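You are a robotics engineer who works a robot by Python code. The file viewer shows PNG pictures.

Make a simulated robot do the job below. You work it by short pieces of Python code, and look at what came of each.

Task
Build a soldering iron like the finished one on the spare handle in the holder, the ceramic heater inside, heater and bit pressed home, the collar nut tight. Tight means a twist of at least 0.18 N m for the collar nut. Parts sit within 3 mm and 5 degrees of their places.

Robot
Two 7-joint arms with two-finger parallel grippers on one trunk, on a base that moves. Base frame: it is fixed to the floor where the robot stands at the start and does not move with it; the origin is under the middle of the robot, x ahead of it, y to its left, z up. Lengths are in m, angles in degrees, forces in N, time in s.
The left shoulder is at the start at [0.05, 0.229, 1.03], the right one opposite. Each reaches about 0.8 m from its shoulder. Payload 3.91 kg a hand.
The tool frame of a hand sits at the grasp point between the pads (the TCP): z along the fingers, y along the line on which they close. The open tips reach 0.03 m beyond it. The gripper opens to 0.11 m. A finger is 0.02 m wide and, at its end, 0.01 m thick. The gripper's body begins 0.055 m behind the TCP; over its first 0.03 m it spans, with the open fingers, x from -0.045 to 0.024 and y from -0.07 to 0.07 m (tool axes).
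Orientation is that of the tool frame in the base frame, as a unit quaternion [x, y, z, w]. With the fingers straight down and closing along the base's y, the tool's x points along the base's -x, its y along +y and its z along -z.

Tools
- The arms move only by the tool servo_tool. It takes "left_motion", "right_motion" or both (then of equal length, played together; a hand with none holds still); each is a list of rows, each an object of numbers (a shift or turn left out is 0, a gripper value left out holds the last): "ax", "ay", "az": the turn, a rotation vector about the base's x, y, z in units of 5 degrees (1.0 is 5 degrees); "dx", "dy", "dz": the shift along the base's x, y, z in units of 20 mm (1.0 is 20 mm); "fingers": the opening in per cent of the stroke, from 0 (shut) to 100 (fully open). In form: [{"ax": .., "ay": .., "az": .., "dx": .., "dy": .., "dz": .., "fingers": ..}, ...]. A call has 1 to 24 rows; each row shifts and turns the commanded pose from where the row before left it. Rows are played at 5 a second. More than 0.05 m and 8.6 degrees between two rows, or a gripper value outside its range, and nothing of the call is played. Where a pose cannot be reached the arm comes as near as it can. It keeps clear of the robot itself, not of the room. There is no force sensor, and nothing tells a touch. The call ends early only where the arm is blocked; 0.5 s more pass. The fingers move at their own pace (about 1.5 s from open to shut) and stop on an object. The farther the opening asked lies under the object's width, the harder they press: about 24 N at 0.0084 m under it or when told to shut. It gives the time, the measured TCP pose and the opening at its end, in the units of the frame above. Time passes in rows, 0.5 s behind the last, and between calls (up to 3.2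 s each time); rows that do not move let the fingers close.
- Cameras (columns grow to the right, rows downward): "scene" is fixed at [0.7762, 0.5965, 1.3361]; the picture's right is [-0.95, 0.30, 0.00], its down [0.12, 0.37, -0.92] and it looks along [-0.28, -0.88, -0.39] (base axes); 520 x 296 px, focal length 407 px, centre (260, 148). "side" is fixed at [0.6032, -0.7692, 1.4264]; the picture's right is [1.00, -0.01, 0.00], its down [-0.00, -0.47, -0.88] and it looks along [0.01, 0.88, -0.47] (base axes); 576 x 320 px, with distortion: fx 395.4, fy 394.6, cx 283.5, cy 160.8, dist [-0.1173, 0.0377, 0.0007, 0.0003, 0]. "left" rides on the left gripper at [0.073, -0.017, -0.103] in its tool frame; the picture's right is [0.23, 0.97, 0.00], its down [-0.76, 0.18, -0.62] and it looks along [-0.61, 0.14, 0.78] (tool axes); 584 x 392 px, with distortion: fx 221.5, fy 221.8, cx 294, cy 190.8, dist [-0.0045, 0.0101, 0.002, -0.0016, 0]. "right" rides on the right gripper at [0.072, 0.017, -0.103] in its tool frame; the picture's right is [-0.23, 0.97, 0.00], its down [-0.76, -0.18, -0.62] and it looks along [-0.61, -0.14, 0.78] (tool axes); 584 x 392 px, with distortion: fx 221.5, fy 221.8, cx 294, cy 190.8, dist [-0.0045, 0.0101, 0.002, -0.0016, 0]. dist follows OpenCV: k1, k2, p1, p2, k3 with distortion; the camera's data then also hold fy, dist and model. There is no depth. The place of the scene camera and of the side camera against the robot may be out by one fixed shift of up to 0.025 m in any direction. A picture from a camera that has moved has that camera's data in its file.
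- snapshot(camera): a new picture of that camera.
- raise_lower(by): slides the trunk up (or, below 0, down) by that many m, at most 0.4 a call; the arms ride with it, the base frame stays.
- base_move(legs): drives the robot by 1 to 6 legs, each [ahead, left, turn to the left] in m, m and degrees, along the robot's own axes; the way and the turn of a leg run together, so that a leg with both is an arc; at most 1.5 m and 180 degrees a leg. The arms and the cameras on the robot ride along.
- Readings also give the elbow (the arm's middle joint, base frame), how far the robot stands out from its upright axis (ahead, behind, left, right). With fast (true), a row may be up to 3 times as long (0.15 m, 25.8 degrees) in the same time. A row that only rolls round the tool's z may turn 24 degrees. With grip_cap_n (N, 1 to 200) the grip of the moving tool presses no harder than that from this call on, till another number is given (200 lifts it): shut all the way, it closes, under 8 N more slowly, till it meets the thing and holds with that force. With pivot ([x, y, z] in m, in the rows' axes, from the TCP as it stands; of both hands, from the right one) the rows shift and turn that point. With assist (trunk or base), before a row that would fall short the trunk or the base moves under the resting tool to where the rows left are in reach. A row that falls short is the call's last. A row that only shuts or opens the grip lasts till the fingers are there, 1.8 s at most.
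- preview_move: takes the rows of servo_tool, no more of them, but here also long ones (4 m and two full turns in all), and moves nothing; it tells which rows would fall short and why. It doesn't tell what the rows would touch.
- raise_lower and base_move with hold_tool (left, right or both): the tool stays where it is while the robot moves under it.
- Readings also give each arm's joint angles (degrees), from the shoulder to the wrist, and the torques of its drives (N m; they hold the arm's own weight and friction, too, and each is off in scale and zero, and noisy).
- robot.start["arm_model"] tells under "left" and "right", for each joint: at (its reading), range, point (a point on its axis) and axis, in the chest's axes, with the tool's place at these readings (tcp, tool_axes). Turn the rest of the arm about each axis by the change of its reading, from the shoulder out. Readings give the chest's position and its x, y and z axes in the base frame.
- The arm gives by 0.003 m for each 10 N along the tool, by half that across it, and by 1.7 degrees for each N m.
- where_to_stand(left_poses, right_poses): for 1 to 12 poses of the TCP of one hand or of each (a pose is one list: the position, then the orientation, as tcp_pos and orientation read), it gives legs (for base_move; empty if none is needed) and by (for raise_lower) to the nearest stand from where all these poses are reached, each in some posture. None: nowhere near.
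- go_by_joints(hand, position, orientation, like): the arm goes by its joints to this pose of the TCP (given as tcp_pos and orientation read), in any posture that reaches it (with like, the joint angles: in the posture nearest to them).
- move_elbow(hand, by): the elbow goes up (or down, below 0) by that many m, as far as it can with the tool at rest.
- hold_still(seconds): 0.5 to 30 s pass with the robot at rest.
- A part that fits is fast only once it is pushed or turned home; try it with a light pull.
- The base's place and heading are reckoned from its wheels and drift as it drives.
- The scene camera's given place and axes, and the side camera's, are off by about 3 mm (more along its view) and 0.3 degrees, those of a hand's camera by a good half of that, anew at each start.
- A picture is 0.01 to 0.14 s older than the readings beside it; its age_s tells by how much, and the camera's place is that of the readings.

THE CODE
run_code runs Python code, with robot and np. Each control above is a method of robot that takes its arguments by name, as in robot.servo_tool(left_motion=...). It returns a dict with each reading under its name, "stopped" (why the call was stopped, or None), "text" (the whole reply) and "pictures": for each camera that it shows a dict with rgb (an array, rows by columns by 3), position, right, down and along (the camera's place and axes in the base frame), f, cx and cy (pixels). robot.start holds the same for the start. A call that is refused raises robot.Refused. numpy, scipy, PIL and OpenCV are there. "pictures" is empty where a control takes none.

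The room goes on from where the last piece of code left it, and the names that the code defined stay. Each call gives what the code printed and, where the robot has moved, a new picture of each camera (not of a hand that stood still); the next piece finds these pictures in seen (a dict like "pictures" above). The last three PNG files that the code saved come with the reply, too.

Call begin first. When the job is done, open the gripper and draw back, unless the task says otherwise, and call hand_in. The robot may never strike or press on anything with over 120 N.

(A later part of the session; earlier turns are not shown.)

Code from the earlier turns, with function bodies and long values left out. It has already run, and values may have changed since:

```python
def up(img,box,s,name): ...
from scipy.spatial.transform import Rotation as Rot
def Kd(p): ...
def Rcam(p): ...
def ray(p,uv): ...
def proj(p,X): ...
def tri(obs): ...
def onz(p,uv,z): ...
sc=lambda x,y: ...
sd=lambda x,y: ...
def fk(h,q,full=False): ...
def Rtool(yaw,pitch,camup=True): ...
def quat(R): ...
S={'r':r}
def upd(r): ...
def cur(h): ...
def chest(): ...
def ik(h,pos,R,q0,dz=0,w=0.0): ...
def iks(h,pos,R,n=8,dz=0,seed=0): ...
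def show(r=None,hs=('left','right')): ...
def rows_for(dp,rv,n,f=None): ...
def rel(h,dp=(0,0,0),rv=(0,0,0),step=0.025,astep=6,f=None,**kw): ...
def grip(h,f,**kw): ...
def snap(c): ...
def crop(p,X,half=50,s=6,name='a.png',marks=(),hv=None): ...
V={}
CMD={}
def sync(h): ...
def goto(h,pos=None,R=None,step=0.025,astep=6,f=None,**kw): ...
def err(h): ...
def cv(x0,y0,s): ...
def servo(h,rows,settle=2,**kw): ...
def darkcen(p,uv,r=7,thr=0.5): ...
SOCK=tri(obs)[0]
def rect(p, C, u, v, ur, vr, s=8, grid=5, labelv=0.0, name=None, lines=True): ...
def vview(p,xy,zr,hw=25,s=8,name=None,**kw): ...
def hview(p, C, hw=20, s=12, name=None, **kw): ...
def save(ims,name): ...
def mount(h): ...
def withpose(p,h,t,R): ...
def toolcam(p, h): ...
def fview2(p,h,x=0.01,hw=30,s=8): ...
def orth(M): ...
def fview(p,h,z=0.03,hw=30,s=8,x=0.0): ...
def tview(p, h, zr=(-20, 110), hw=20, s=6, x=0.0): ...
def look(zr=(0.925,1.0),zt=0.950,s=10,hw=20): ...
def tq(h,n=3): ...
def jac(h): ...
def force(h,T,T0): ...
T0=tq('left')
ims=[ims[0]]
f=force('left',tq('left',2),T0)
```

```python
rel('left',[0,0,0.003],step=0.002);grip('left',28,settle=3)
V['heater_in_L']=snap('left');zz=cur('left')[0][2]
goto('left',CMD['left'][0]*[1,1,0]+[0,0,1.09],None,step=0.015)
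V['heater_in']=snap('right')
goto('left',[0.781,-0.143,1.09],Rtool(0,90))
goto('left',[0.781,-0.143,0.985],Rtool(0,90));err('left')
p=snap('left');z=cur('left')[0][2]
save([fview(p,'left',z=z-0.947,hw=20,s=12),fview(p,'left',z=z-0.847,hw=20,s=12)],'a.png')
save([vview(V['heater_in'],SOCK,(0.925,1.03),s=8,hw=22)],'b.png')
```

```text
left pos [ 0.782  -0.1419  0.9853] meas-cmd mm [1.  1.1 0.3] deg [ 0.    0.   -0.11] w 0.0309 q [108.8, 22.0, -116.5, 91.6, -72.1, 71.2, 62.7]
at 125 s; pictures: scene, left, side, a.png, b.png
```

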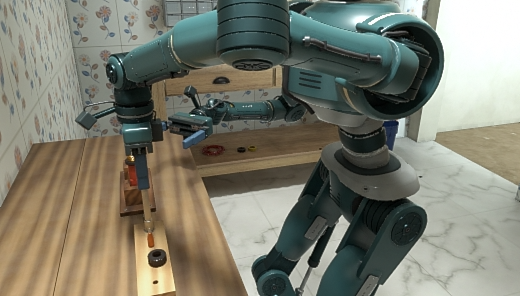

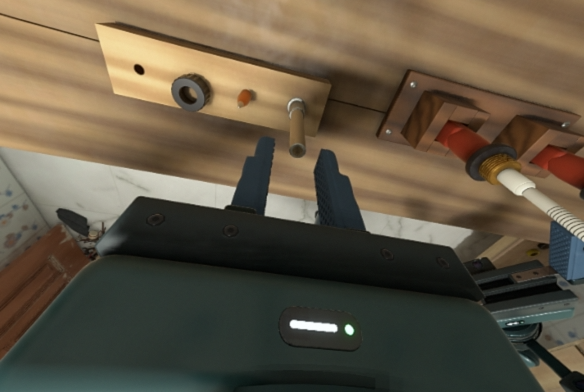

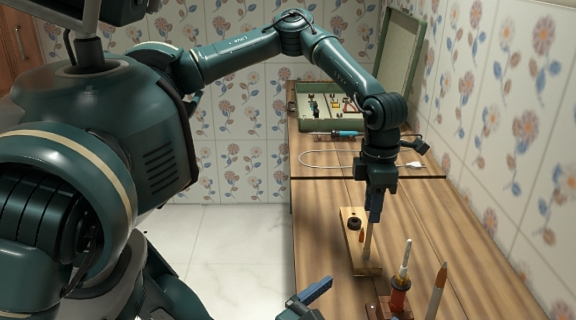

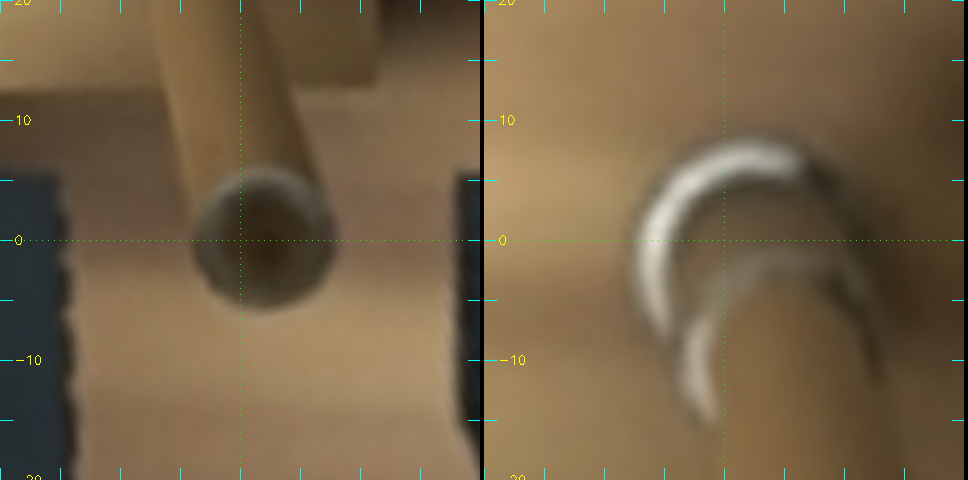

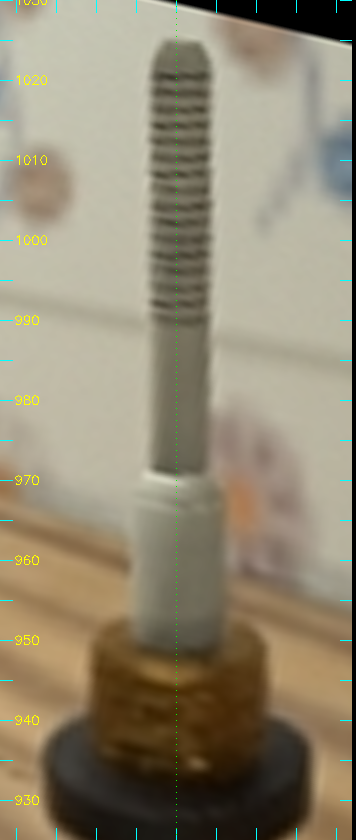

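```python
goto('left',[0.781,-0.1445,0.936],Rtool(0,90),step=0.012);err('left')
p=snap('left');z=cur('left')[0][2]
save([fview(p,'left',z=z-0.947,hw=20,s=12),fview(p,'left',z=z-0.847,hw=20,s=12)],'a.png')
```

```text
left pos [ 0.7809 -0.143   0.9352] meas-cmd mm [-0.1  1.5 -0.8] deg [-0.  0. -0.] w 0.0309 q [104.0, 20.5, -119.6, 90.7, -76.0, 65.9, 64.0]
at 126 s; pictures: scene, left, side, a.png
```

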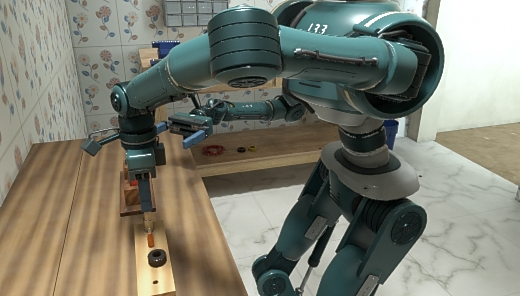

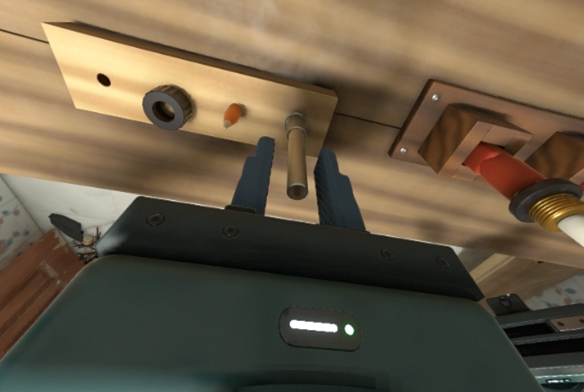

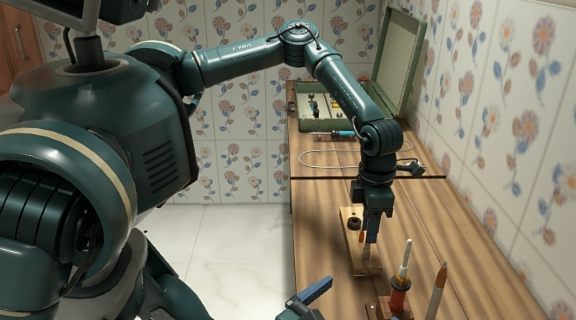

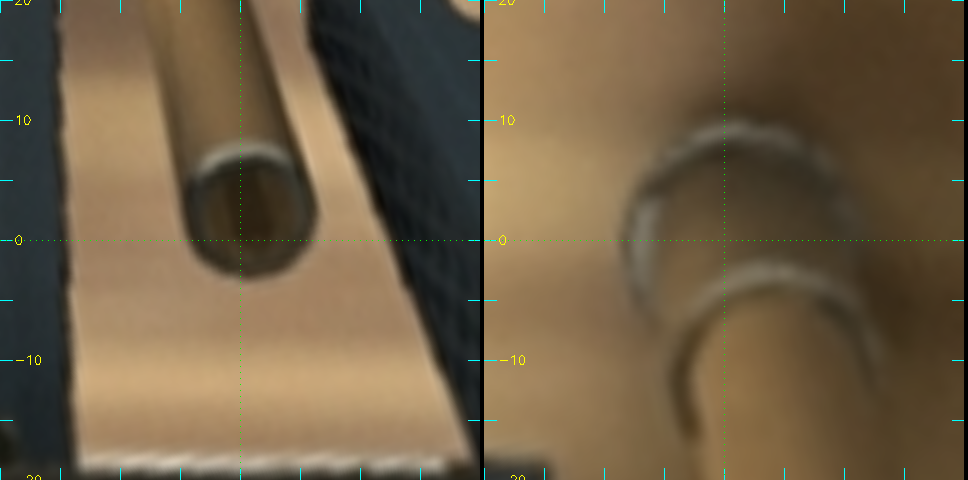

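```python
rel('left',[0.0003,-0.001,0]);V['sl_pre']=snap('left');err('left')
grip('left',0,grip_cap_n=10,settle=4);grip('left',0,grip_cap_n=200,settle=2);err('left')
V['sl_grip']=snap('left');T0=tq('left',2)
rel('left',[0,0,0.008],step=0.002);print(force('left',tq('left',2),T0))
rel('left',[0,0,0.04],step=0.006);err('left')
p=snap('left');q=snap('right')
save([tview(V['sl_pre'],'left',(-25,130)),tview(V['sl_grip'],'left',(-25,130)),tview(p,'left',(-25,130)),vview(q,[0.781,-0.1445],(0.83,0.985),s=6,hw=25)],'a.png')
```

```text
left pos [ 0.7815 -0.1459  0.9359] meas-cmd mm [ 0.2 -0.4 -0.1] deg [-0.11  0.   -0.11] w 0.0309 q [104.0, 20.4, -119.5, 90.7, -76.0, 65.9, 64.1]
left pos [ 0.7814 -0.1458  0.9358] meas-cmd mm [ 0.1 -0.3 -0.2] deg [ 0.    0.   -0.11] w 0.012 q [104.0, 20.3, -119.5, 90.7, -76.0, 65.9, 64.1]
[-0.0529 -0.373   0.0679]
left pos [ 0.7823 -0.144   0.9839] meas-cmd mm [ 1.   1.5 -0.1] deg [-0.  0. -0.] w 0.012 q [108.4, 21.8, -116.5, 91.5, -72.5, 70.9, 63.0]
at 134 s; pictures: scene, left, side, a.png
```

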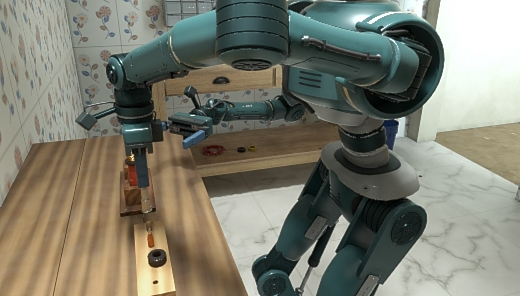

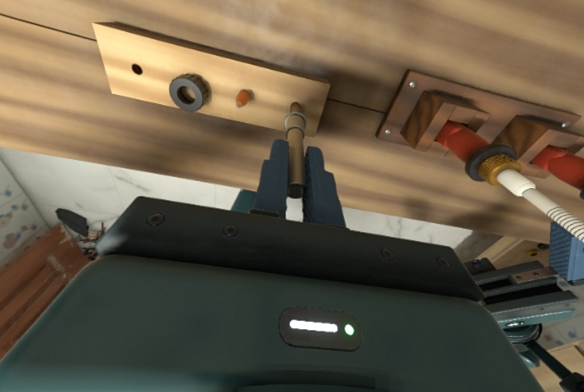

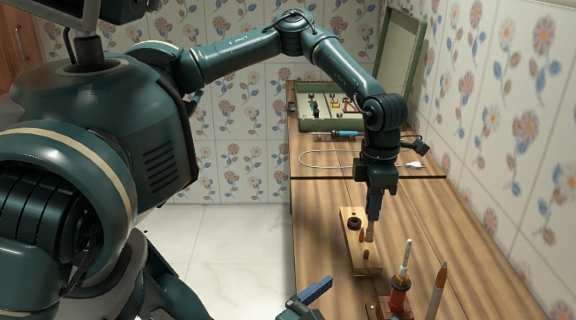

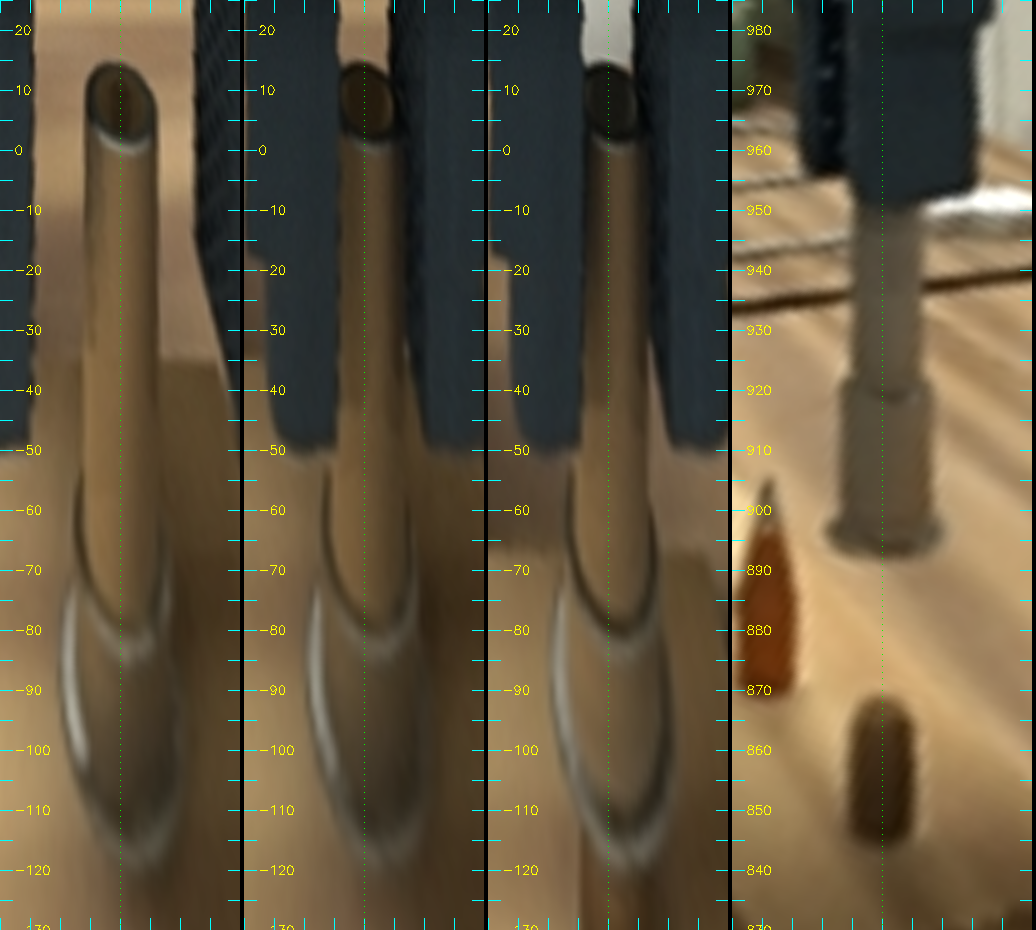

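```python
goto('left',[0.7813,-0.1455,1.14],Rtool(0,90))
goto('right',[0.70,-0.38,1.005],Rtool(45,3));err('right')
goto('left',[0.8017,-0.3053,1.14],Rtool(0,90))
goto('left',[0.8017,-0.3053,1.122],Rtool(0,90),step=0.006,settle=3);err('left')
p,q=look((0.985,1.075),1.025,s=10)
save([tview(p,'left',(-25,190),s=4),fview(p,'left',z=0.087,hw=20,s=12),fview(p,'left',z=cur('left')[0][2]-0.95,hw=20,s=12)],'b.png')
```

```text
right pos [ 0.7012 -0.3814  1.004 ] meas-cmd mm [ 1.2 -1.4 -1. ] deg [-0.02  0.06 -0.25] w 0.1103 q [-15.1, 34.0, -1.7, 133.5, -104.0, 30.4, -38.4]
left pos [ 0.8015 -0.3045  1.1204] meas-cmd mm [-0.2  0.8 -1.6] deg [-0.  0. -0.] w 0.012 q [115.2, -7.7, -106.6, 54.4, -58.3, 89.5, 58.5]
at 140 s; pictures: scene, right, left, side, a.png, b.png
```

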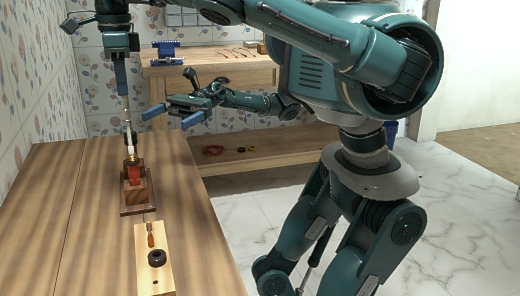

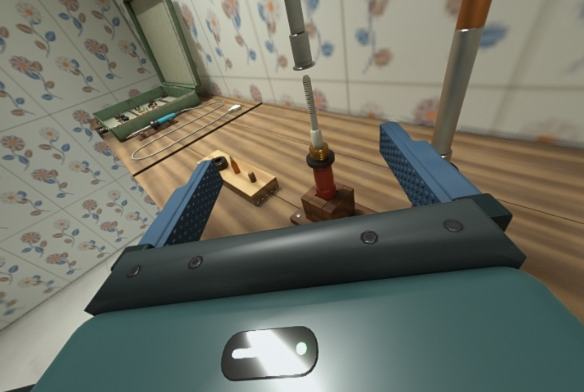

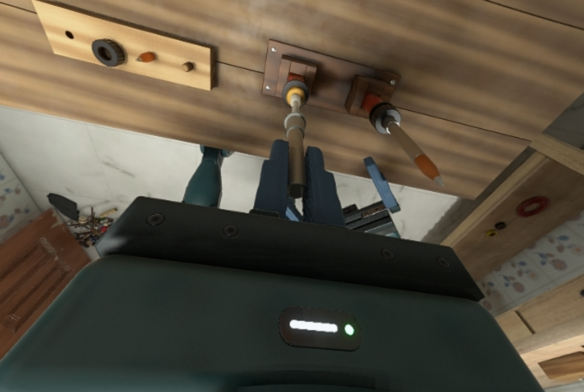

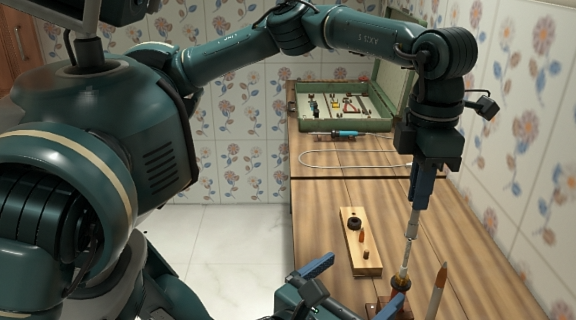

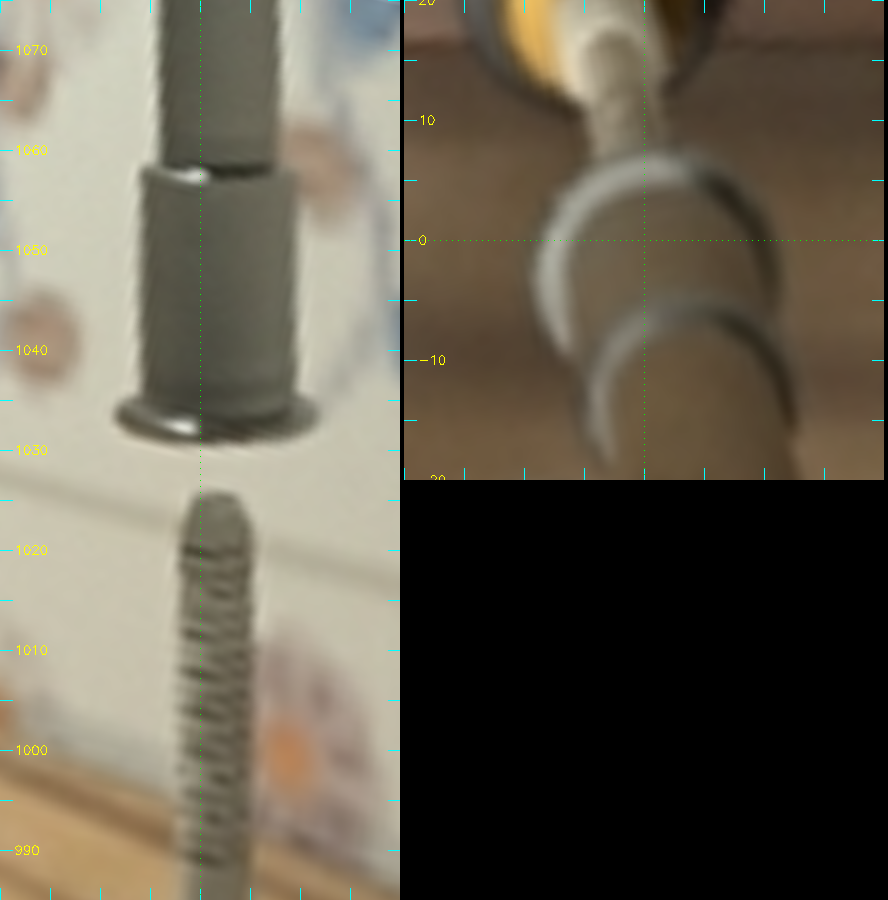

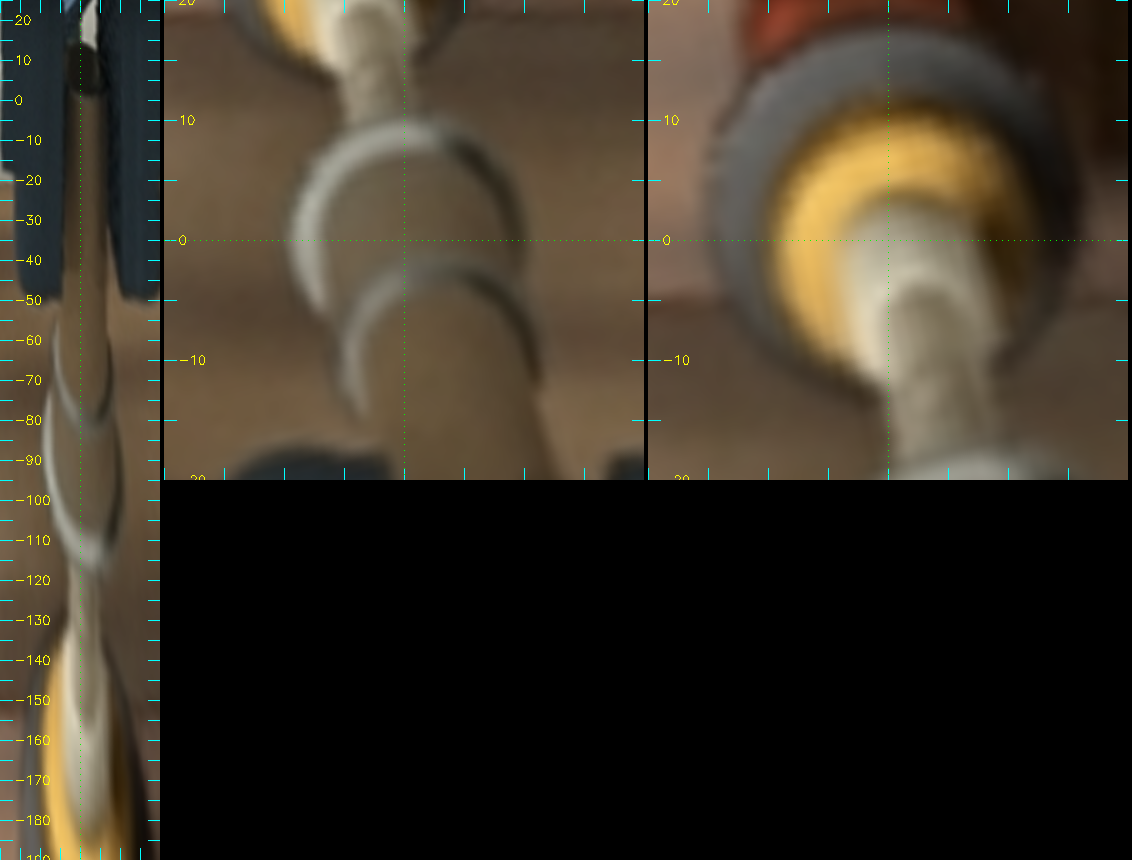

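```python
rel('left',[-0.0004,-0.0004,-0.002],step=0.002);T0=tq('left',3)
ims=[]
for i,d in enumerate([0.01,0.012,0.012,0.012,0.01,0.008,0.008,0.004]):
    rel('left',[0,0,-d],step=0.003,settle=1);f=force('left',tq('left',2),T0);print(i,CMD['left'][0][2].round(4),cur('left')[0],f.round(1))
    if i%2: ims.append(vview(snap('right'),SOCK,(0.925,1.06),s=6,hw=20))
    if f[2]<-3.5: break
ims.append(vview(snap('right'),SOCK,(0.925,1.06),s=6,hw=20));save(ims,'a.png')
```

```text
0 1.11 [ 0.8016 -0.3048  1.1092] [-0.3 -0.2 -0.4]
1 1.098 [ 0.8019 -0.3076  1.0968] [-0.2 -0.  -0.4]
2 1.086 [ 0.8017 -0.3066  1.0853] [-0.3 -0.3  0. ]
3 1.074 [ 0.801  -0.3059  1.0724] [-0.3 -0.2 -0. ]
4 1.064 [ 0.8018 -0.3043  1.0644] [-0.5 -0.3  0.1]
5 1.056 [ 0.8017 -0.3053  1.0563] [-0.3 -0.3  0.6]
6 1.048 [ 0.8016 -0.3059  1.0481] [-0.6 -0.4  0.8]
7 1.044 [ 0.8011 -0.306   1.0438] [-0.7 -0.8 -0.8]
at 156 s; pictures: scene, left, side, a.png
```

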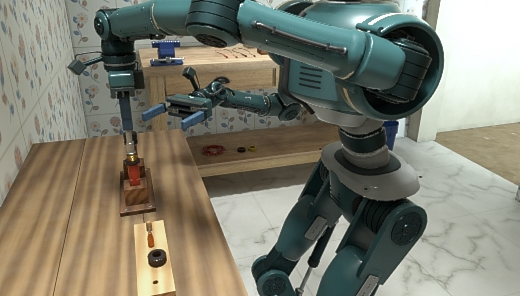

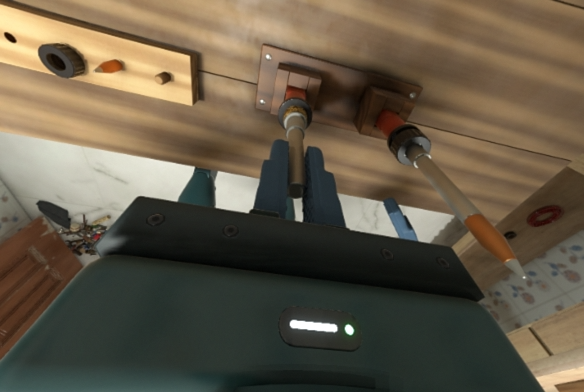

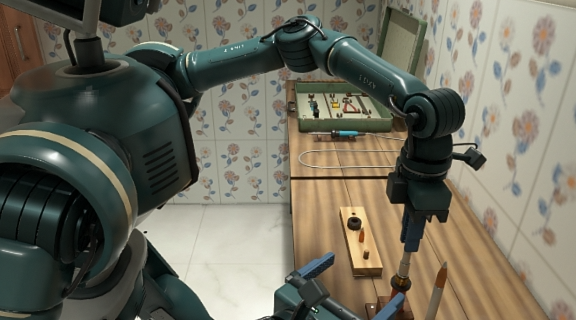

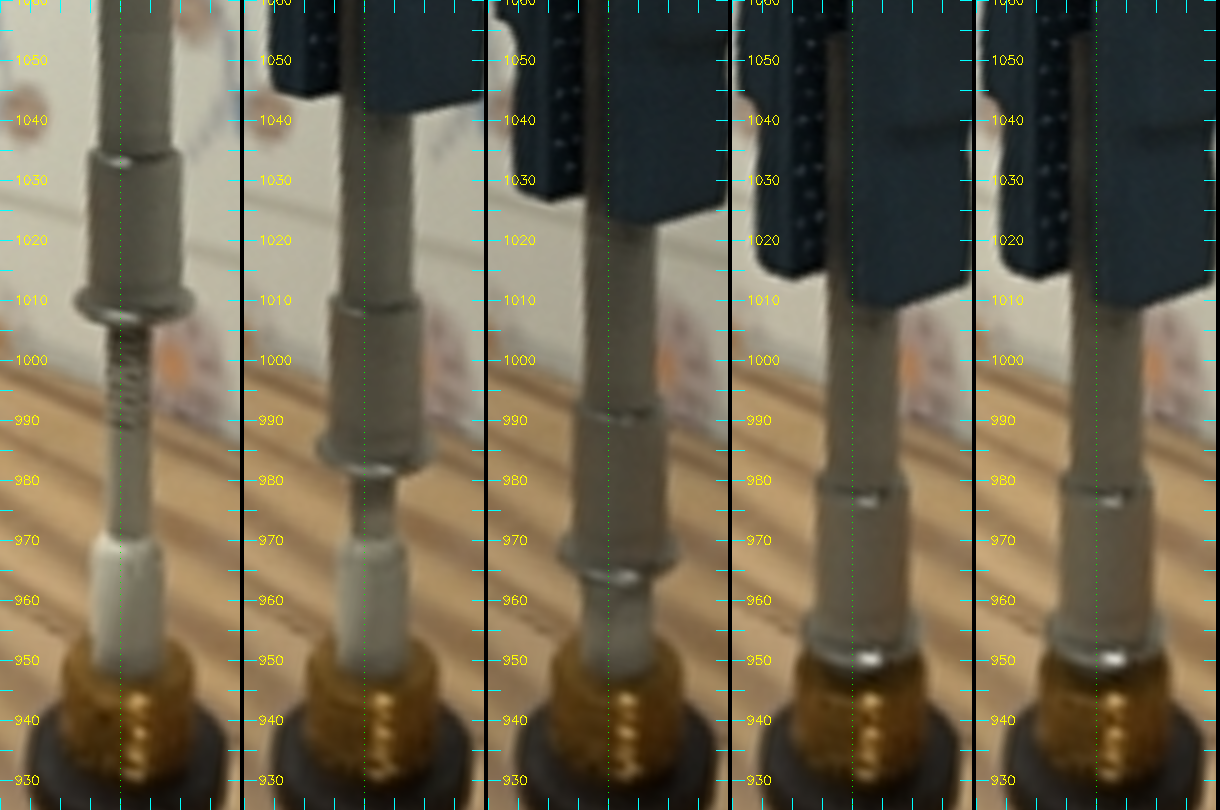

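```python
ims=[]
for i in range(7):
    rel('left',[0,0,-0.0015],step=0.001,settle=1);f=force('left',tq('left',2),T0);print(i,CMD['left'][0][2].round(4),cur('left')[0],f.round(1))
    ims.append(vview(snap('right'),SOCK,(0.925,1.0),s=6,hw=16))
    if f[2]<-7: break
save(ims,'a.png')
```

```text
0 1.0425 [ 0.8018 -0.3055  1.0423] [-0.7 -0.6  0.2]
1 1.041 [ 0.8014 -0.3048  1.0392] [-0.6 -0.8  0.3]
2 1.0395 [ 0.8013 -0.3059  1.0395] [-0.6 -0.9 -0.8]
3 1.038 [ 0.8012 -0.3058  1.0395] [-0.5 -0.9 -4.4]
4 1.0365 [ 0.8011 -0.3059  1.0395] [-0.5 -0.9 -6.4]
5 1.035 [ 0.8016 -0.306   1.0395] [ 0.2 -1.2 -9.5]
at 164 s; pictures: scene, left, side, a.png
```

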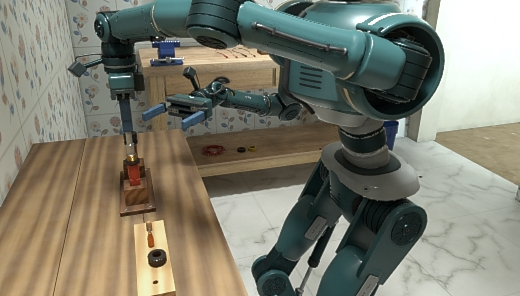

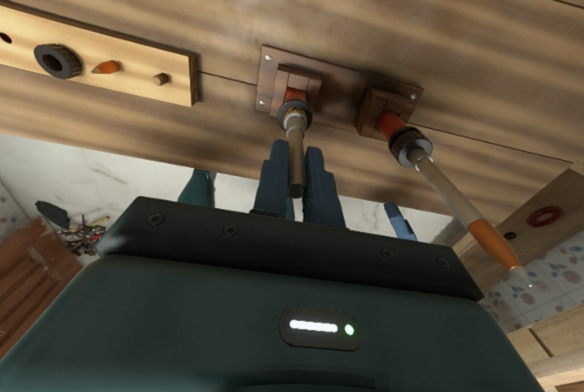

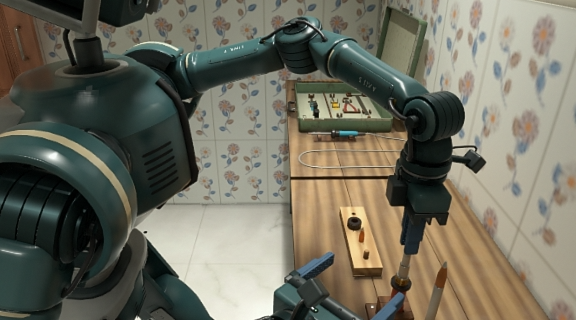

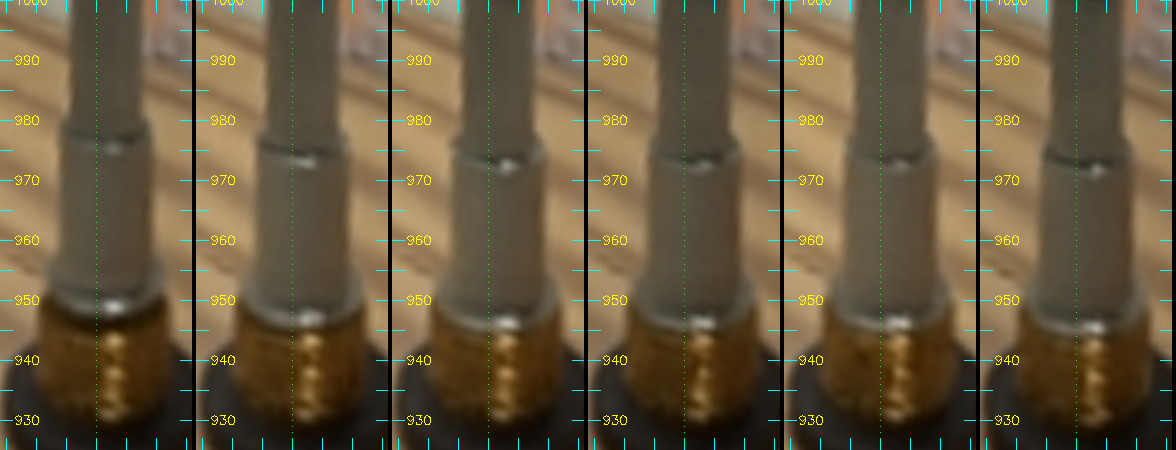

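```python
rel('left',[0,0,0.004],step=0.002);grip('left',32,settle=3)
V['sl_in_L']=snap('left');zs=cur('left')[0][2]
goto('left',CMD['left'][0]*[1,1,0]+[0,0,1.12],None,step=0.015)
V['sl_in']=snap('right');V['sl_top_L']=snap('left');print(cur('left')[0])
save([vview(V['sl_in'],SOCK,(0.92,1.07),s=6,hw=22),fview(V['sl_top_L'],'left',z=cur('left')[0][2]-1.05,hw=20,s=12)],'a.png')
PIT=35;SG=0.021
def nutpose(c,yaw,pit=PIT):
    R=Rtool(yaw,pit);return np.array(c)-R[:,2]*SG,R
for c,yaws in [([0.772,-0.038,0.863],[-40,-60,-80]),([0.8015,-0.3055,1.08],[-30,-60,-90]),([0.8015,-0.3055,0.955],[-10,-40,-70,-100,-115])]:
    for y in yaws:
        print(c,y)
        for o in iks('left',*nutpose(c,y),5): print('  ',o[0].round(0),round(o[1]),o[2])
```

```text
[ 0.8006 -0.3066  1.1205]
[0.772, -0.038, 0.863] -40
   [  -3.   30.   -6.  117. -128.   56.  -24.] 27 [0.3613 0.1583 0.9088]
   [   3.  -11.   21.  117. -144.   87.  -56.] 12 [ 0.3863 -0.0454  0.8736]
[0.772, -0.038, 0.863] -60
   [   6.   37.   -9.  106. -103.   63.  -48.] 38 [0.3992 0.1866 0.9312]
   [  16.  -12.   32.  106. -141.  107.  -75.] 8 [ 0.4511 -0.0508  0.8889]
[0.772, -0.038, 0.863] -80
   [ 24.  48. -31.  92. -77.  65. -69.] 50 [0.457  0.2278 0.9896]
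   [  16.   16.    7.   92. -110.   99.  -72.] 16 [0.4562 0.093  0.8993]
   [101.  -9. 145.  92. -81. -88.  18.] 2 [ 0.6581 -0.0341  1.2201]
[0.8015, -0.3055, 1.08] -30
   [  81.   17.  -77.  112. -143.   77.   64.] 21 [0.6523 0.0744 1.136 ]
   [ 136.    2. -131.  112.   46.  -35.  -64.] 16 [0.5773 0.0001 1.3929]
   [  65.   11.  -61.  112. -152.   87.   49.] 12 [0.6354 0.0436 1.0559]
[0.8015, -0.3055, 1.08] -60
   [  73.   25.  -66.  107. -117.   57.   19.] 37 [0.6324 0.1156 1.1018]
   [  55.   13.  -44.  107. -128.   75.    7.] 36 [0.6123 0.0581 1.0165]
   [ 132.   12. -137.  107.  -11.   -3.  -37.] 10 [0.5885 0.0549 1.3742]
[0.8015, -0.3055, 1.08] -90
   [ 72.  21. -59.  87. -81.  64. -33.] 44 [0.6376 0.0962 1.0955]
   [ 117.   19. -125.   87.   -2.   33.  -77.] 22 [0.6242 0.0871 1.3044]
[0.8015, -0.3055, 0.955] -10
   [ 114.  -10. -131.  104.   43.  -62.  -50.] 13 [ 0.6335 -0.0655  1.2913]
   [  72.    8.  -92.  104. -163.   87.   88.] 1 [0.6479 0.0246 1.0841]
[0.8015, -0.3055, 0.955] -40
   [ 105.   12. -125.  109.   20.  -41.  -75.] 22 [0.652  0.0537 1.2451]
   [  52.   19.  -68.  109. -157.   63.   41.] 7 [0.5928 0.086  0.9991]
   [  45.   16.  -60.  109. -159.   66.   33.] 5 [0.573  0.0697 0.9694]
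[0.8015, -0.3055, 0.955] -70
   [  46.   19.  -51.   98. -119.   58.  -14.] 42 [0.5755 0.0871 0.9785]
   [  33.    5.  -32.   98. -130.   74.  -26.] 28 [0.5363 0.0183 0.9282]
   [ 106.   18. -130.   98.  -31.   -1.  -45.] 17 [0.6448 0.0829 1.2487]
[0.8015, -0.3055, 0.955] -100
   [ 68.  20. -74.  75. -67.  59. -61.] 43 [0.6315 0.0891 1.071 ]
   [ 100.   14. -126.   75.   -1.   40.  -96.] 21 [0.6552 0.0632 1.2172]
[0.8015, -0.3055, 0.955] -115
   [ 67.  10. -65.  58. -67.  79. -77.] 33 [0.6396 0.0385 1.0645]
   [  91.   10. -115.   58.  -15.   62.  -97.] 32 [0.6614 0.0381 1.1761]
at 168 s; pictures: scene, left, side, a.png
```

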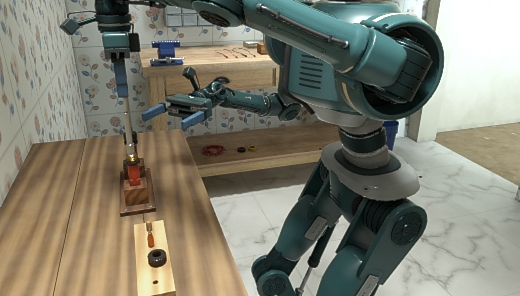

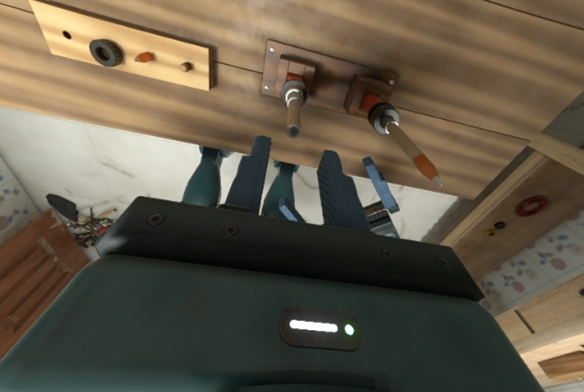

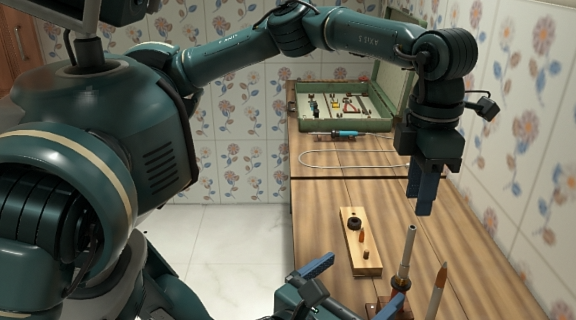

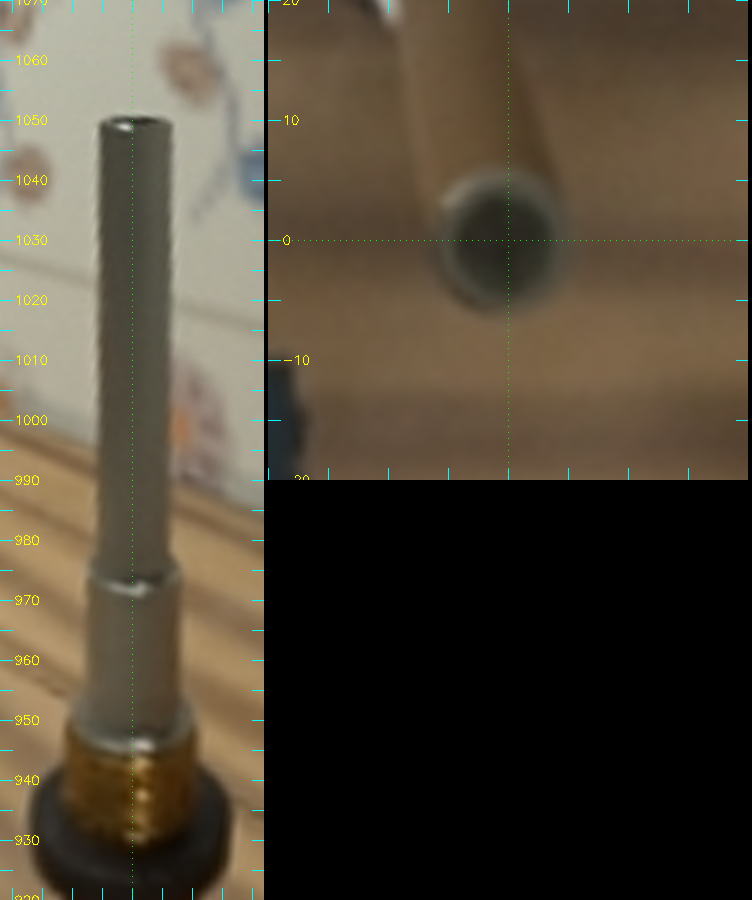

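```python
def prev(h,pos,R,n=12):
    p0,R0=CMD[h];return robot.preview_move(**{h+'_motion':rows_for(np.array(pos)-p0,Rot.from_matrix(R@R0.T).as_rotvec(),n)})['text']
goto('left',[0.78,-0.06,1.12],Rtool(0,90))
goto('left',[0.77,-0.02,1.08],Rtool(-75,90),astep=8);err('left')
NUT=np.array([0.772,-0.0375,0.863])
pp,RR=nutpose(NUT+[0,0,0.10],-75)
print(prev('left',pp,RR))
goto('left',pp,RR,astep=5,f=46);err('left');print(S['r']['left_elbow'])
```

```text
left pos [ 0.7708 -0.0213  1.0789] meas-cmd mm [ 0.8 -1.3 -1.1] deg [ 0.28  0.36 -0.37] w 0.036 q [114.9, 43.7, -107.4, 98.3, -72.3, 88.2, -23.7]
every row is in reach
left pos [ 0.7697 -0.0202  0.9744] meas-cmd mm [ 2.2  0.7 -0.6] deg [ 0.13  0.15 -0.32] w 0.0509 q [79.7, 68.8, -94.6, 103.4, -45.9, 42.0, -68.0]
[0.4817, 0.2858, 1.1555]
at 176 s; pictures: scene, left, side
```

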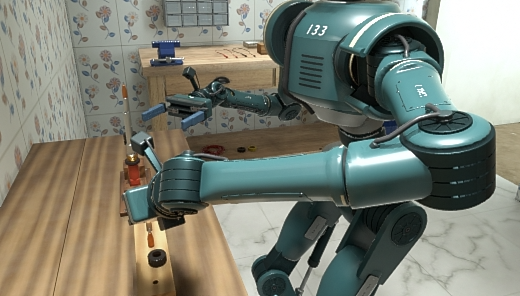

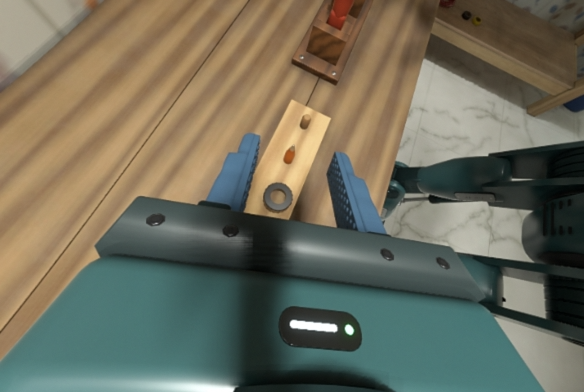

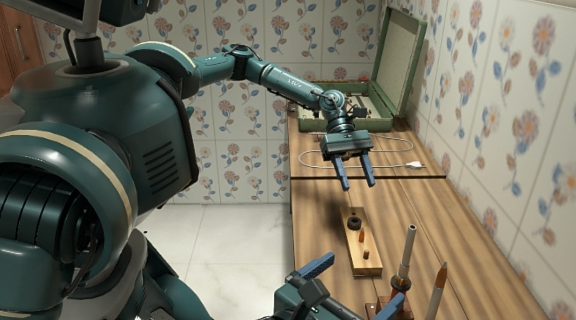

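```python
goto('right',[0.672,-0.385,0.98],Rtool(50,5))
goto('right',[0.675,-0.22,0.94],Rtool(58,5));err('right')
pp,RR=nutpose(NUT+[0,0,0.025],-75);goto('left',pp,RR,step=0.012,settle=3);err('left');print(S['r']['left_elbow'])
def own(h='left',p=None):
    # own camera placed by the commanded/read pose with the calibrated mount
    p=p or snap(h);t,R=cur(h);tc,Rc=CMD[h]
    return withpose(p,h,t,R)
def crossing(h='left'):
    t,R=cur(h);return t+R[:,2]*SG
p=own();q=snap('right');c=crossing();print(c)
save([hview(p,[c[0],c[1],0.866],hw=30,s=8),vview(q,NUT,(0.82,0.96),s=5,hw=70)],'a.png')
```

```text
right pos [ 0.6752 -0.2201  0.9396] meas-cmd mm [ 0.2 -0.1 -0.4] deg [-0.01 -0.2  -0.36] w 0.1103 q [-7.1, 17.8, -27.8, 123.3, -119.9, 32.5, -44.7]
left pos [ 0.7684 -0.0202  0.8992] meas-cmd mm [ 0.9  0.7 -0.8] deg [ 0.2   0.23 -0.35] w 0.0509 q [71.3, 64.8, -97.1, 97.6, -41.0, 36.7, -80.4]
[0.4956, 0.2749, 1.1267]
[ 0.7727 -0.0368  0.8871]
at 180 s; pictures: scene, right, left, side, a.png
```

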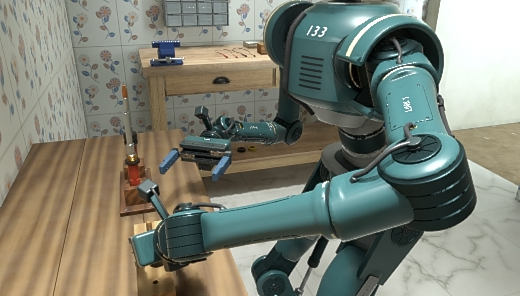

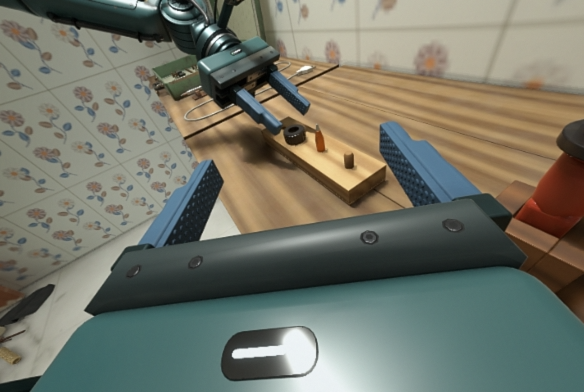

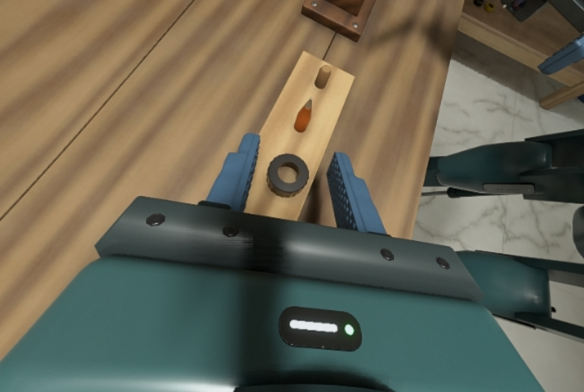

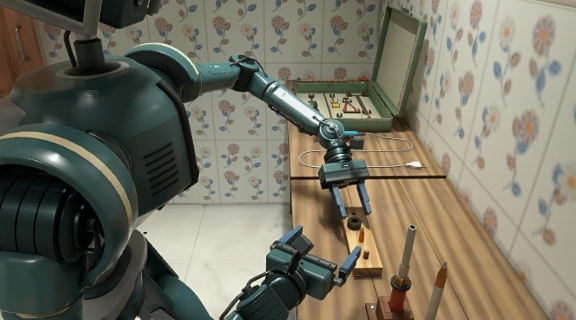

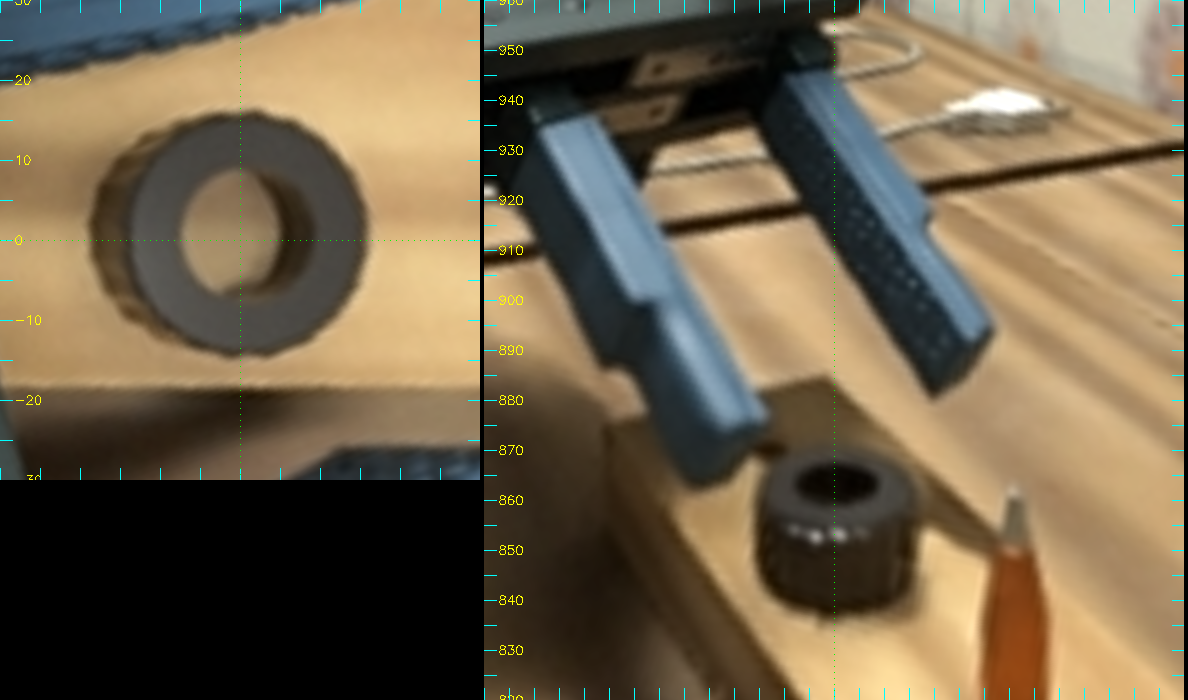

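```python
T0=tq('left',2)
rel('left',[0.0008,-0.0008,-0.0245],step=0.004,settle=3);err('left');print(force('left',tq('left',2),T0))
p=own();q=snap('right');c=crossing();print(c)
save([hview(p,[c[0],c[1],0.865],hw=30,s=8),vview(q,NUT,(0.82,0.96),s=5,hw=70)],'a.png')
```

```text
left pos [ 0.7704 -0.0225  0.8758] meas-cmd mm [ 2.1 -0.8  0.3] deg [ 0.2   0.23 -0.35] w 0.0509 q [67.6, 63.1, -96.2, 95.0, -39.7, 35.8, -84.1]
[-0.4752  0.3605  0.0363]
[ 0.7748 -0.0391  0.8638]
at 184 s; pictures: scene, left, side, a.png
```

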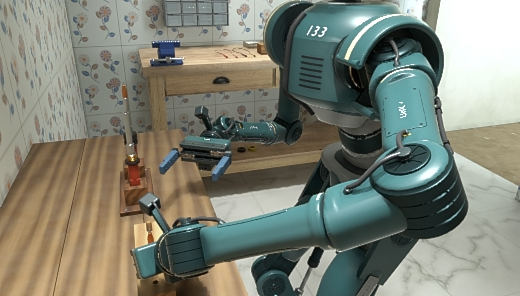

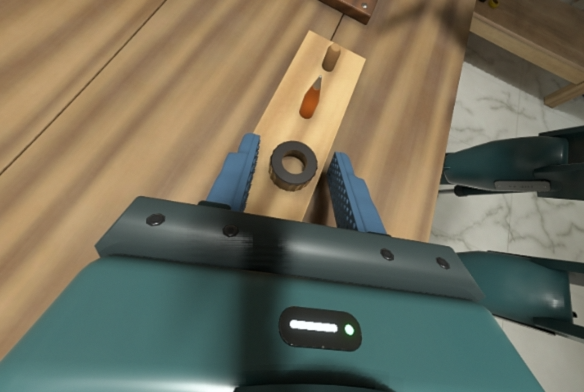

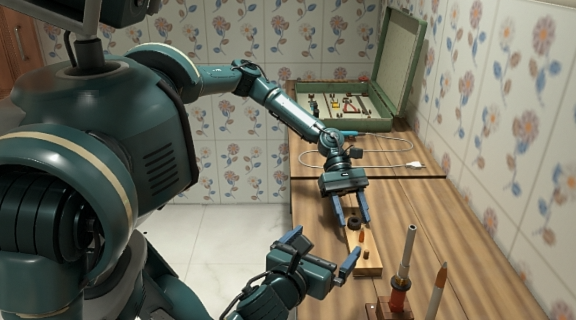

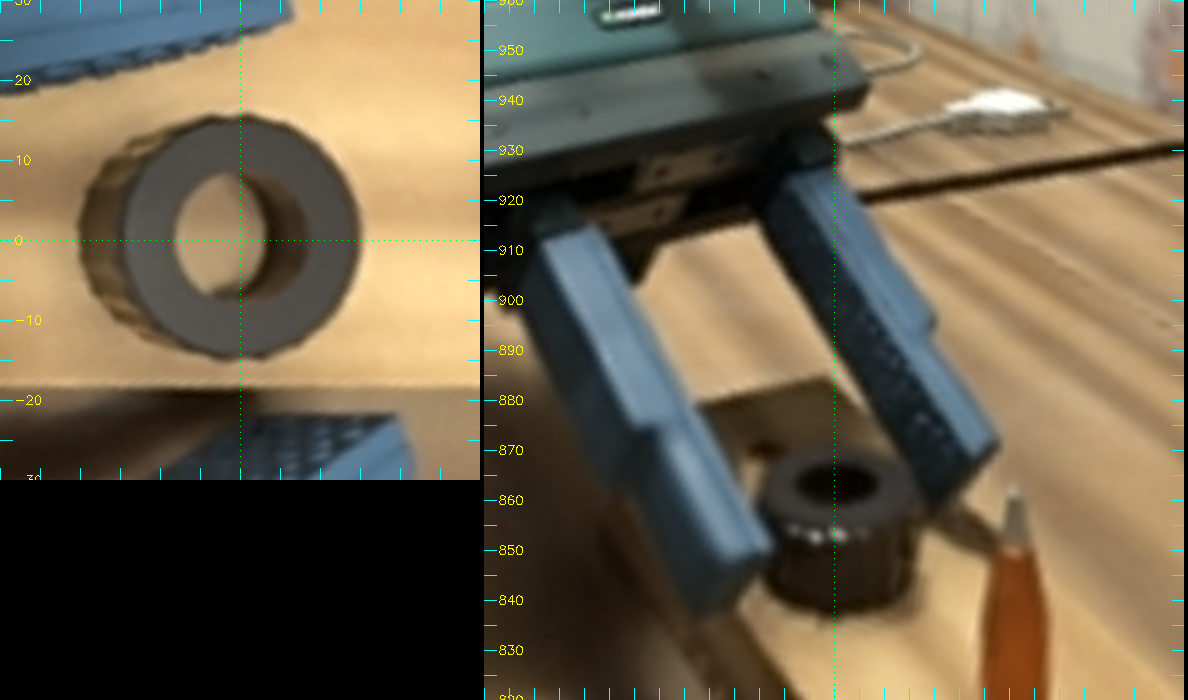

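```python
V['nut_pre']=p
grip('left',0,grip_cap_n=10,settle=4);grip('left',0,grip_cap_n=200,settle=2);err('left');print(force('left',tq('left',2),T0))
pg=own();cg=crossing()
rel('left',[0,0,0.05],step=0.008,settle=3);err('left')
p=own();q=snap('right');c=crossing();print(c)
save([hview(pg,[cg[0],cg[1],cg[2]+0.0012],hw=25,s=8),hview(p,[c[0],c[1],c[2]+0.0012],hw=25,s=8),vview(q,c,(0.87,0.95),s=6,hw=35)],'a.png')
```

```text
left pos [ 0.7705 -0.0224  0.8759] meas-cmd mm [ 2.2 -0.7  0.4] deg [ 0.2   0.23 -0.35] w 0.0314 q [67.7, 63.1, -96.2, 95.0, -39.7, 35.8, -84.0]
[-0.1982  0.1115 -0.4508]
left pos [ 0.7707 -0.0224  0.924 ] meas-cmd mm [ 2.4 -0.7 -1.5] deg [ 0.2   0.23 -0.35] w 0.0314 q [75.4, 66.0, -98.0, 99.8, -42.2, 37.7, -76.5]
[ 0.775  -0.039   0.9119]
at 190 s; pictures: scene, left, side, a.png
```

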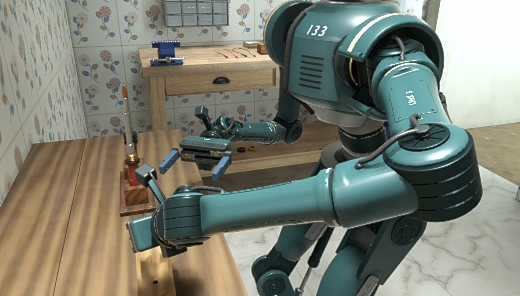

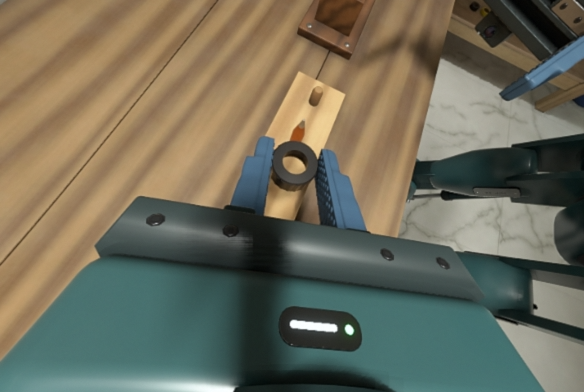

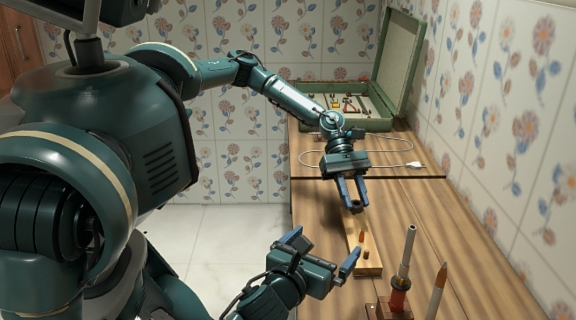

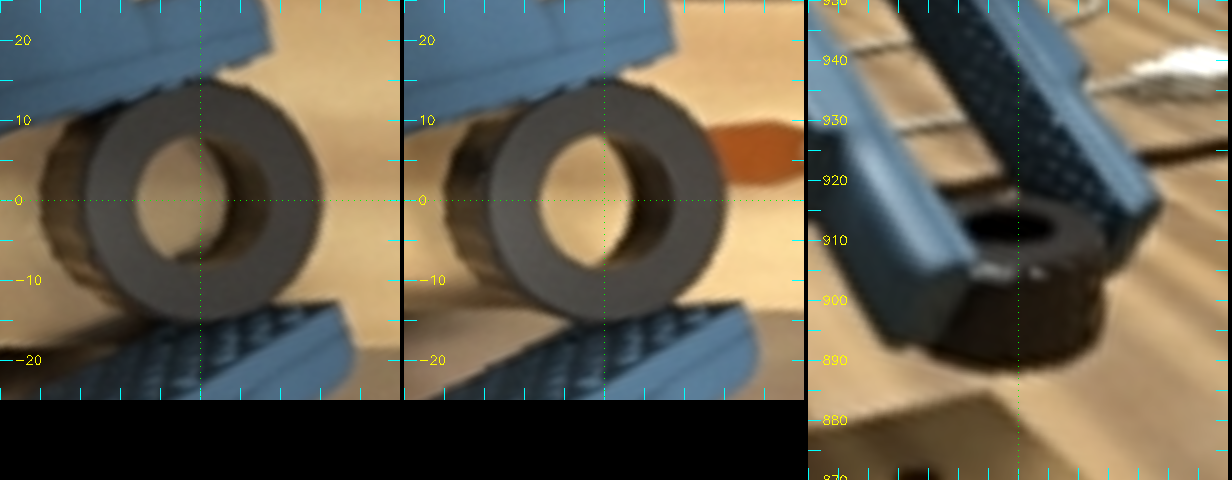

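```python
goto('right',[0.672,-0.40,1.0],Rtool(52,5),f=40)
goto('right',[0.712,-0.40,1.015],Rtool(52,5));err('right')
AX=np.array([0.8012,-0.3057])
goto('left',*nutpose([0.775,-0.04,1.09],-75))
pp,RR=nutpose([AX[0],AX[1],1.09],-60);print(prev('left',pp,RR))
goto('left',pp,RR,step=0.02);err('left');print(S['r']['left_elbow'])
goto('left',*nutpose([AX[0],AX[1],1.074],-60),step=0.005,settle=3);err('left')
def look2(zr,zs,s=6):
    p=own();q=snap('right');c=crossing();print('crossing',c)
    save([hview(p,[c[0],c[1],z],hw=22,s=8) for z in zs]+[vview(q,AX,zr,s=s,hw=30)],'a.png');return p,q
p,q=look2((1.01,1.10),[crossing()[2]+0.0012,1.05])
```

```text
right pos [ 0.7131 -0.4019  1.0147] meas-cmd mm [ 1.1 -1.9 -0.3] deg [ 0.09 -0.   -0.14] w 0.0443 q [-10.2, 43.4, -0.2, 128.3, -84.4, 33.8, -47.5]
every row is in reach
left pos [ 0.7935 -0.2905  1.101 ] meas-cmd mm [ 0.9  0.3 -1. ] deg [ 0.21  0.33 -0.38] w 0.0314 q [112.0, 25.7, -110.1, 106.1, -103.1, 24.4, 36.2]
[0.6242, 0.1194, 1.2802]
left pos [ 0.7934 -0.2907  1.0855] meas-cmd mm [ 0.8  0.1 -0.5] deg [ 0.25  0.3  -0.47] w 0.0314 q [109.7, 25.7, -110.3, 106.2, -107.2, 24.1, 38.4]
crossing [ 0.8018 -0.3056  1.0733]
at 200 s; pictures: scene, right, left, side, a.png
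```

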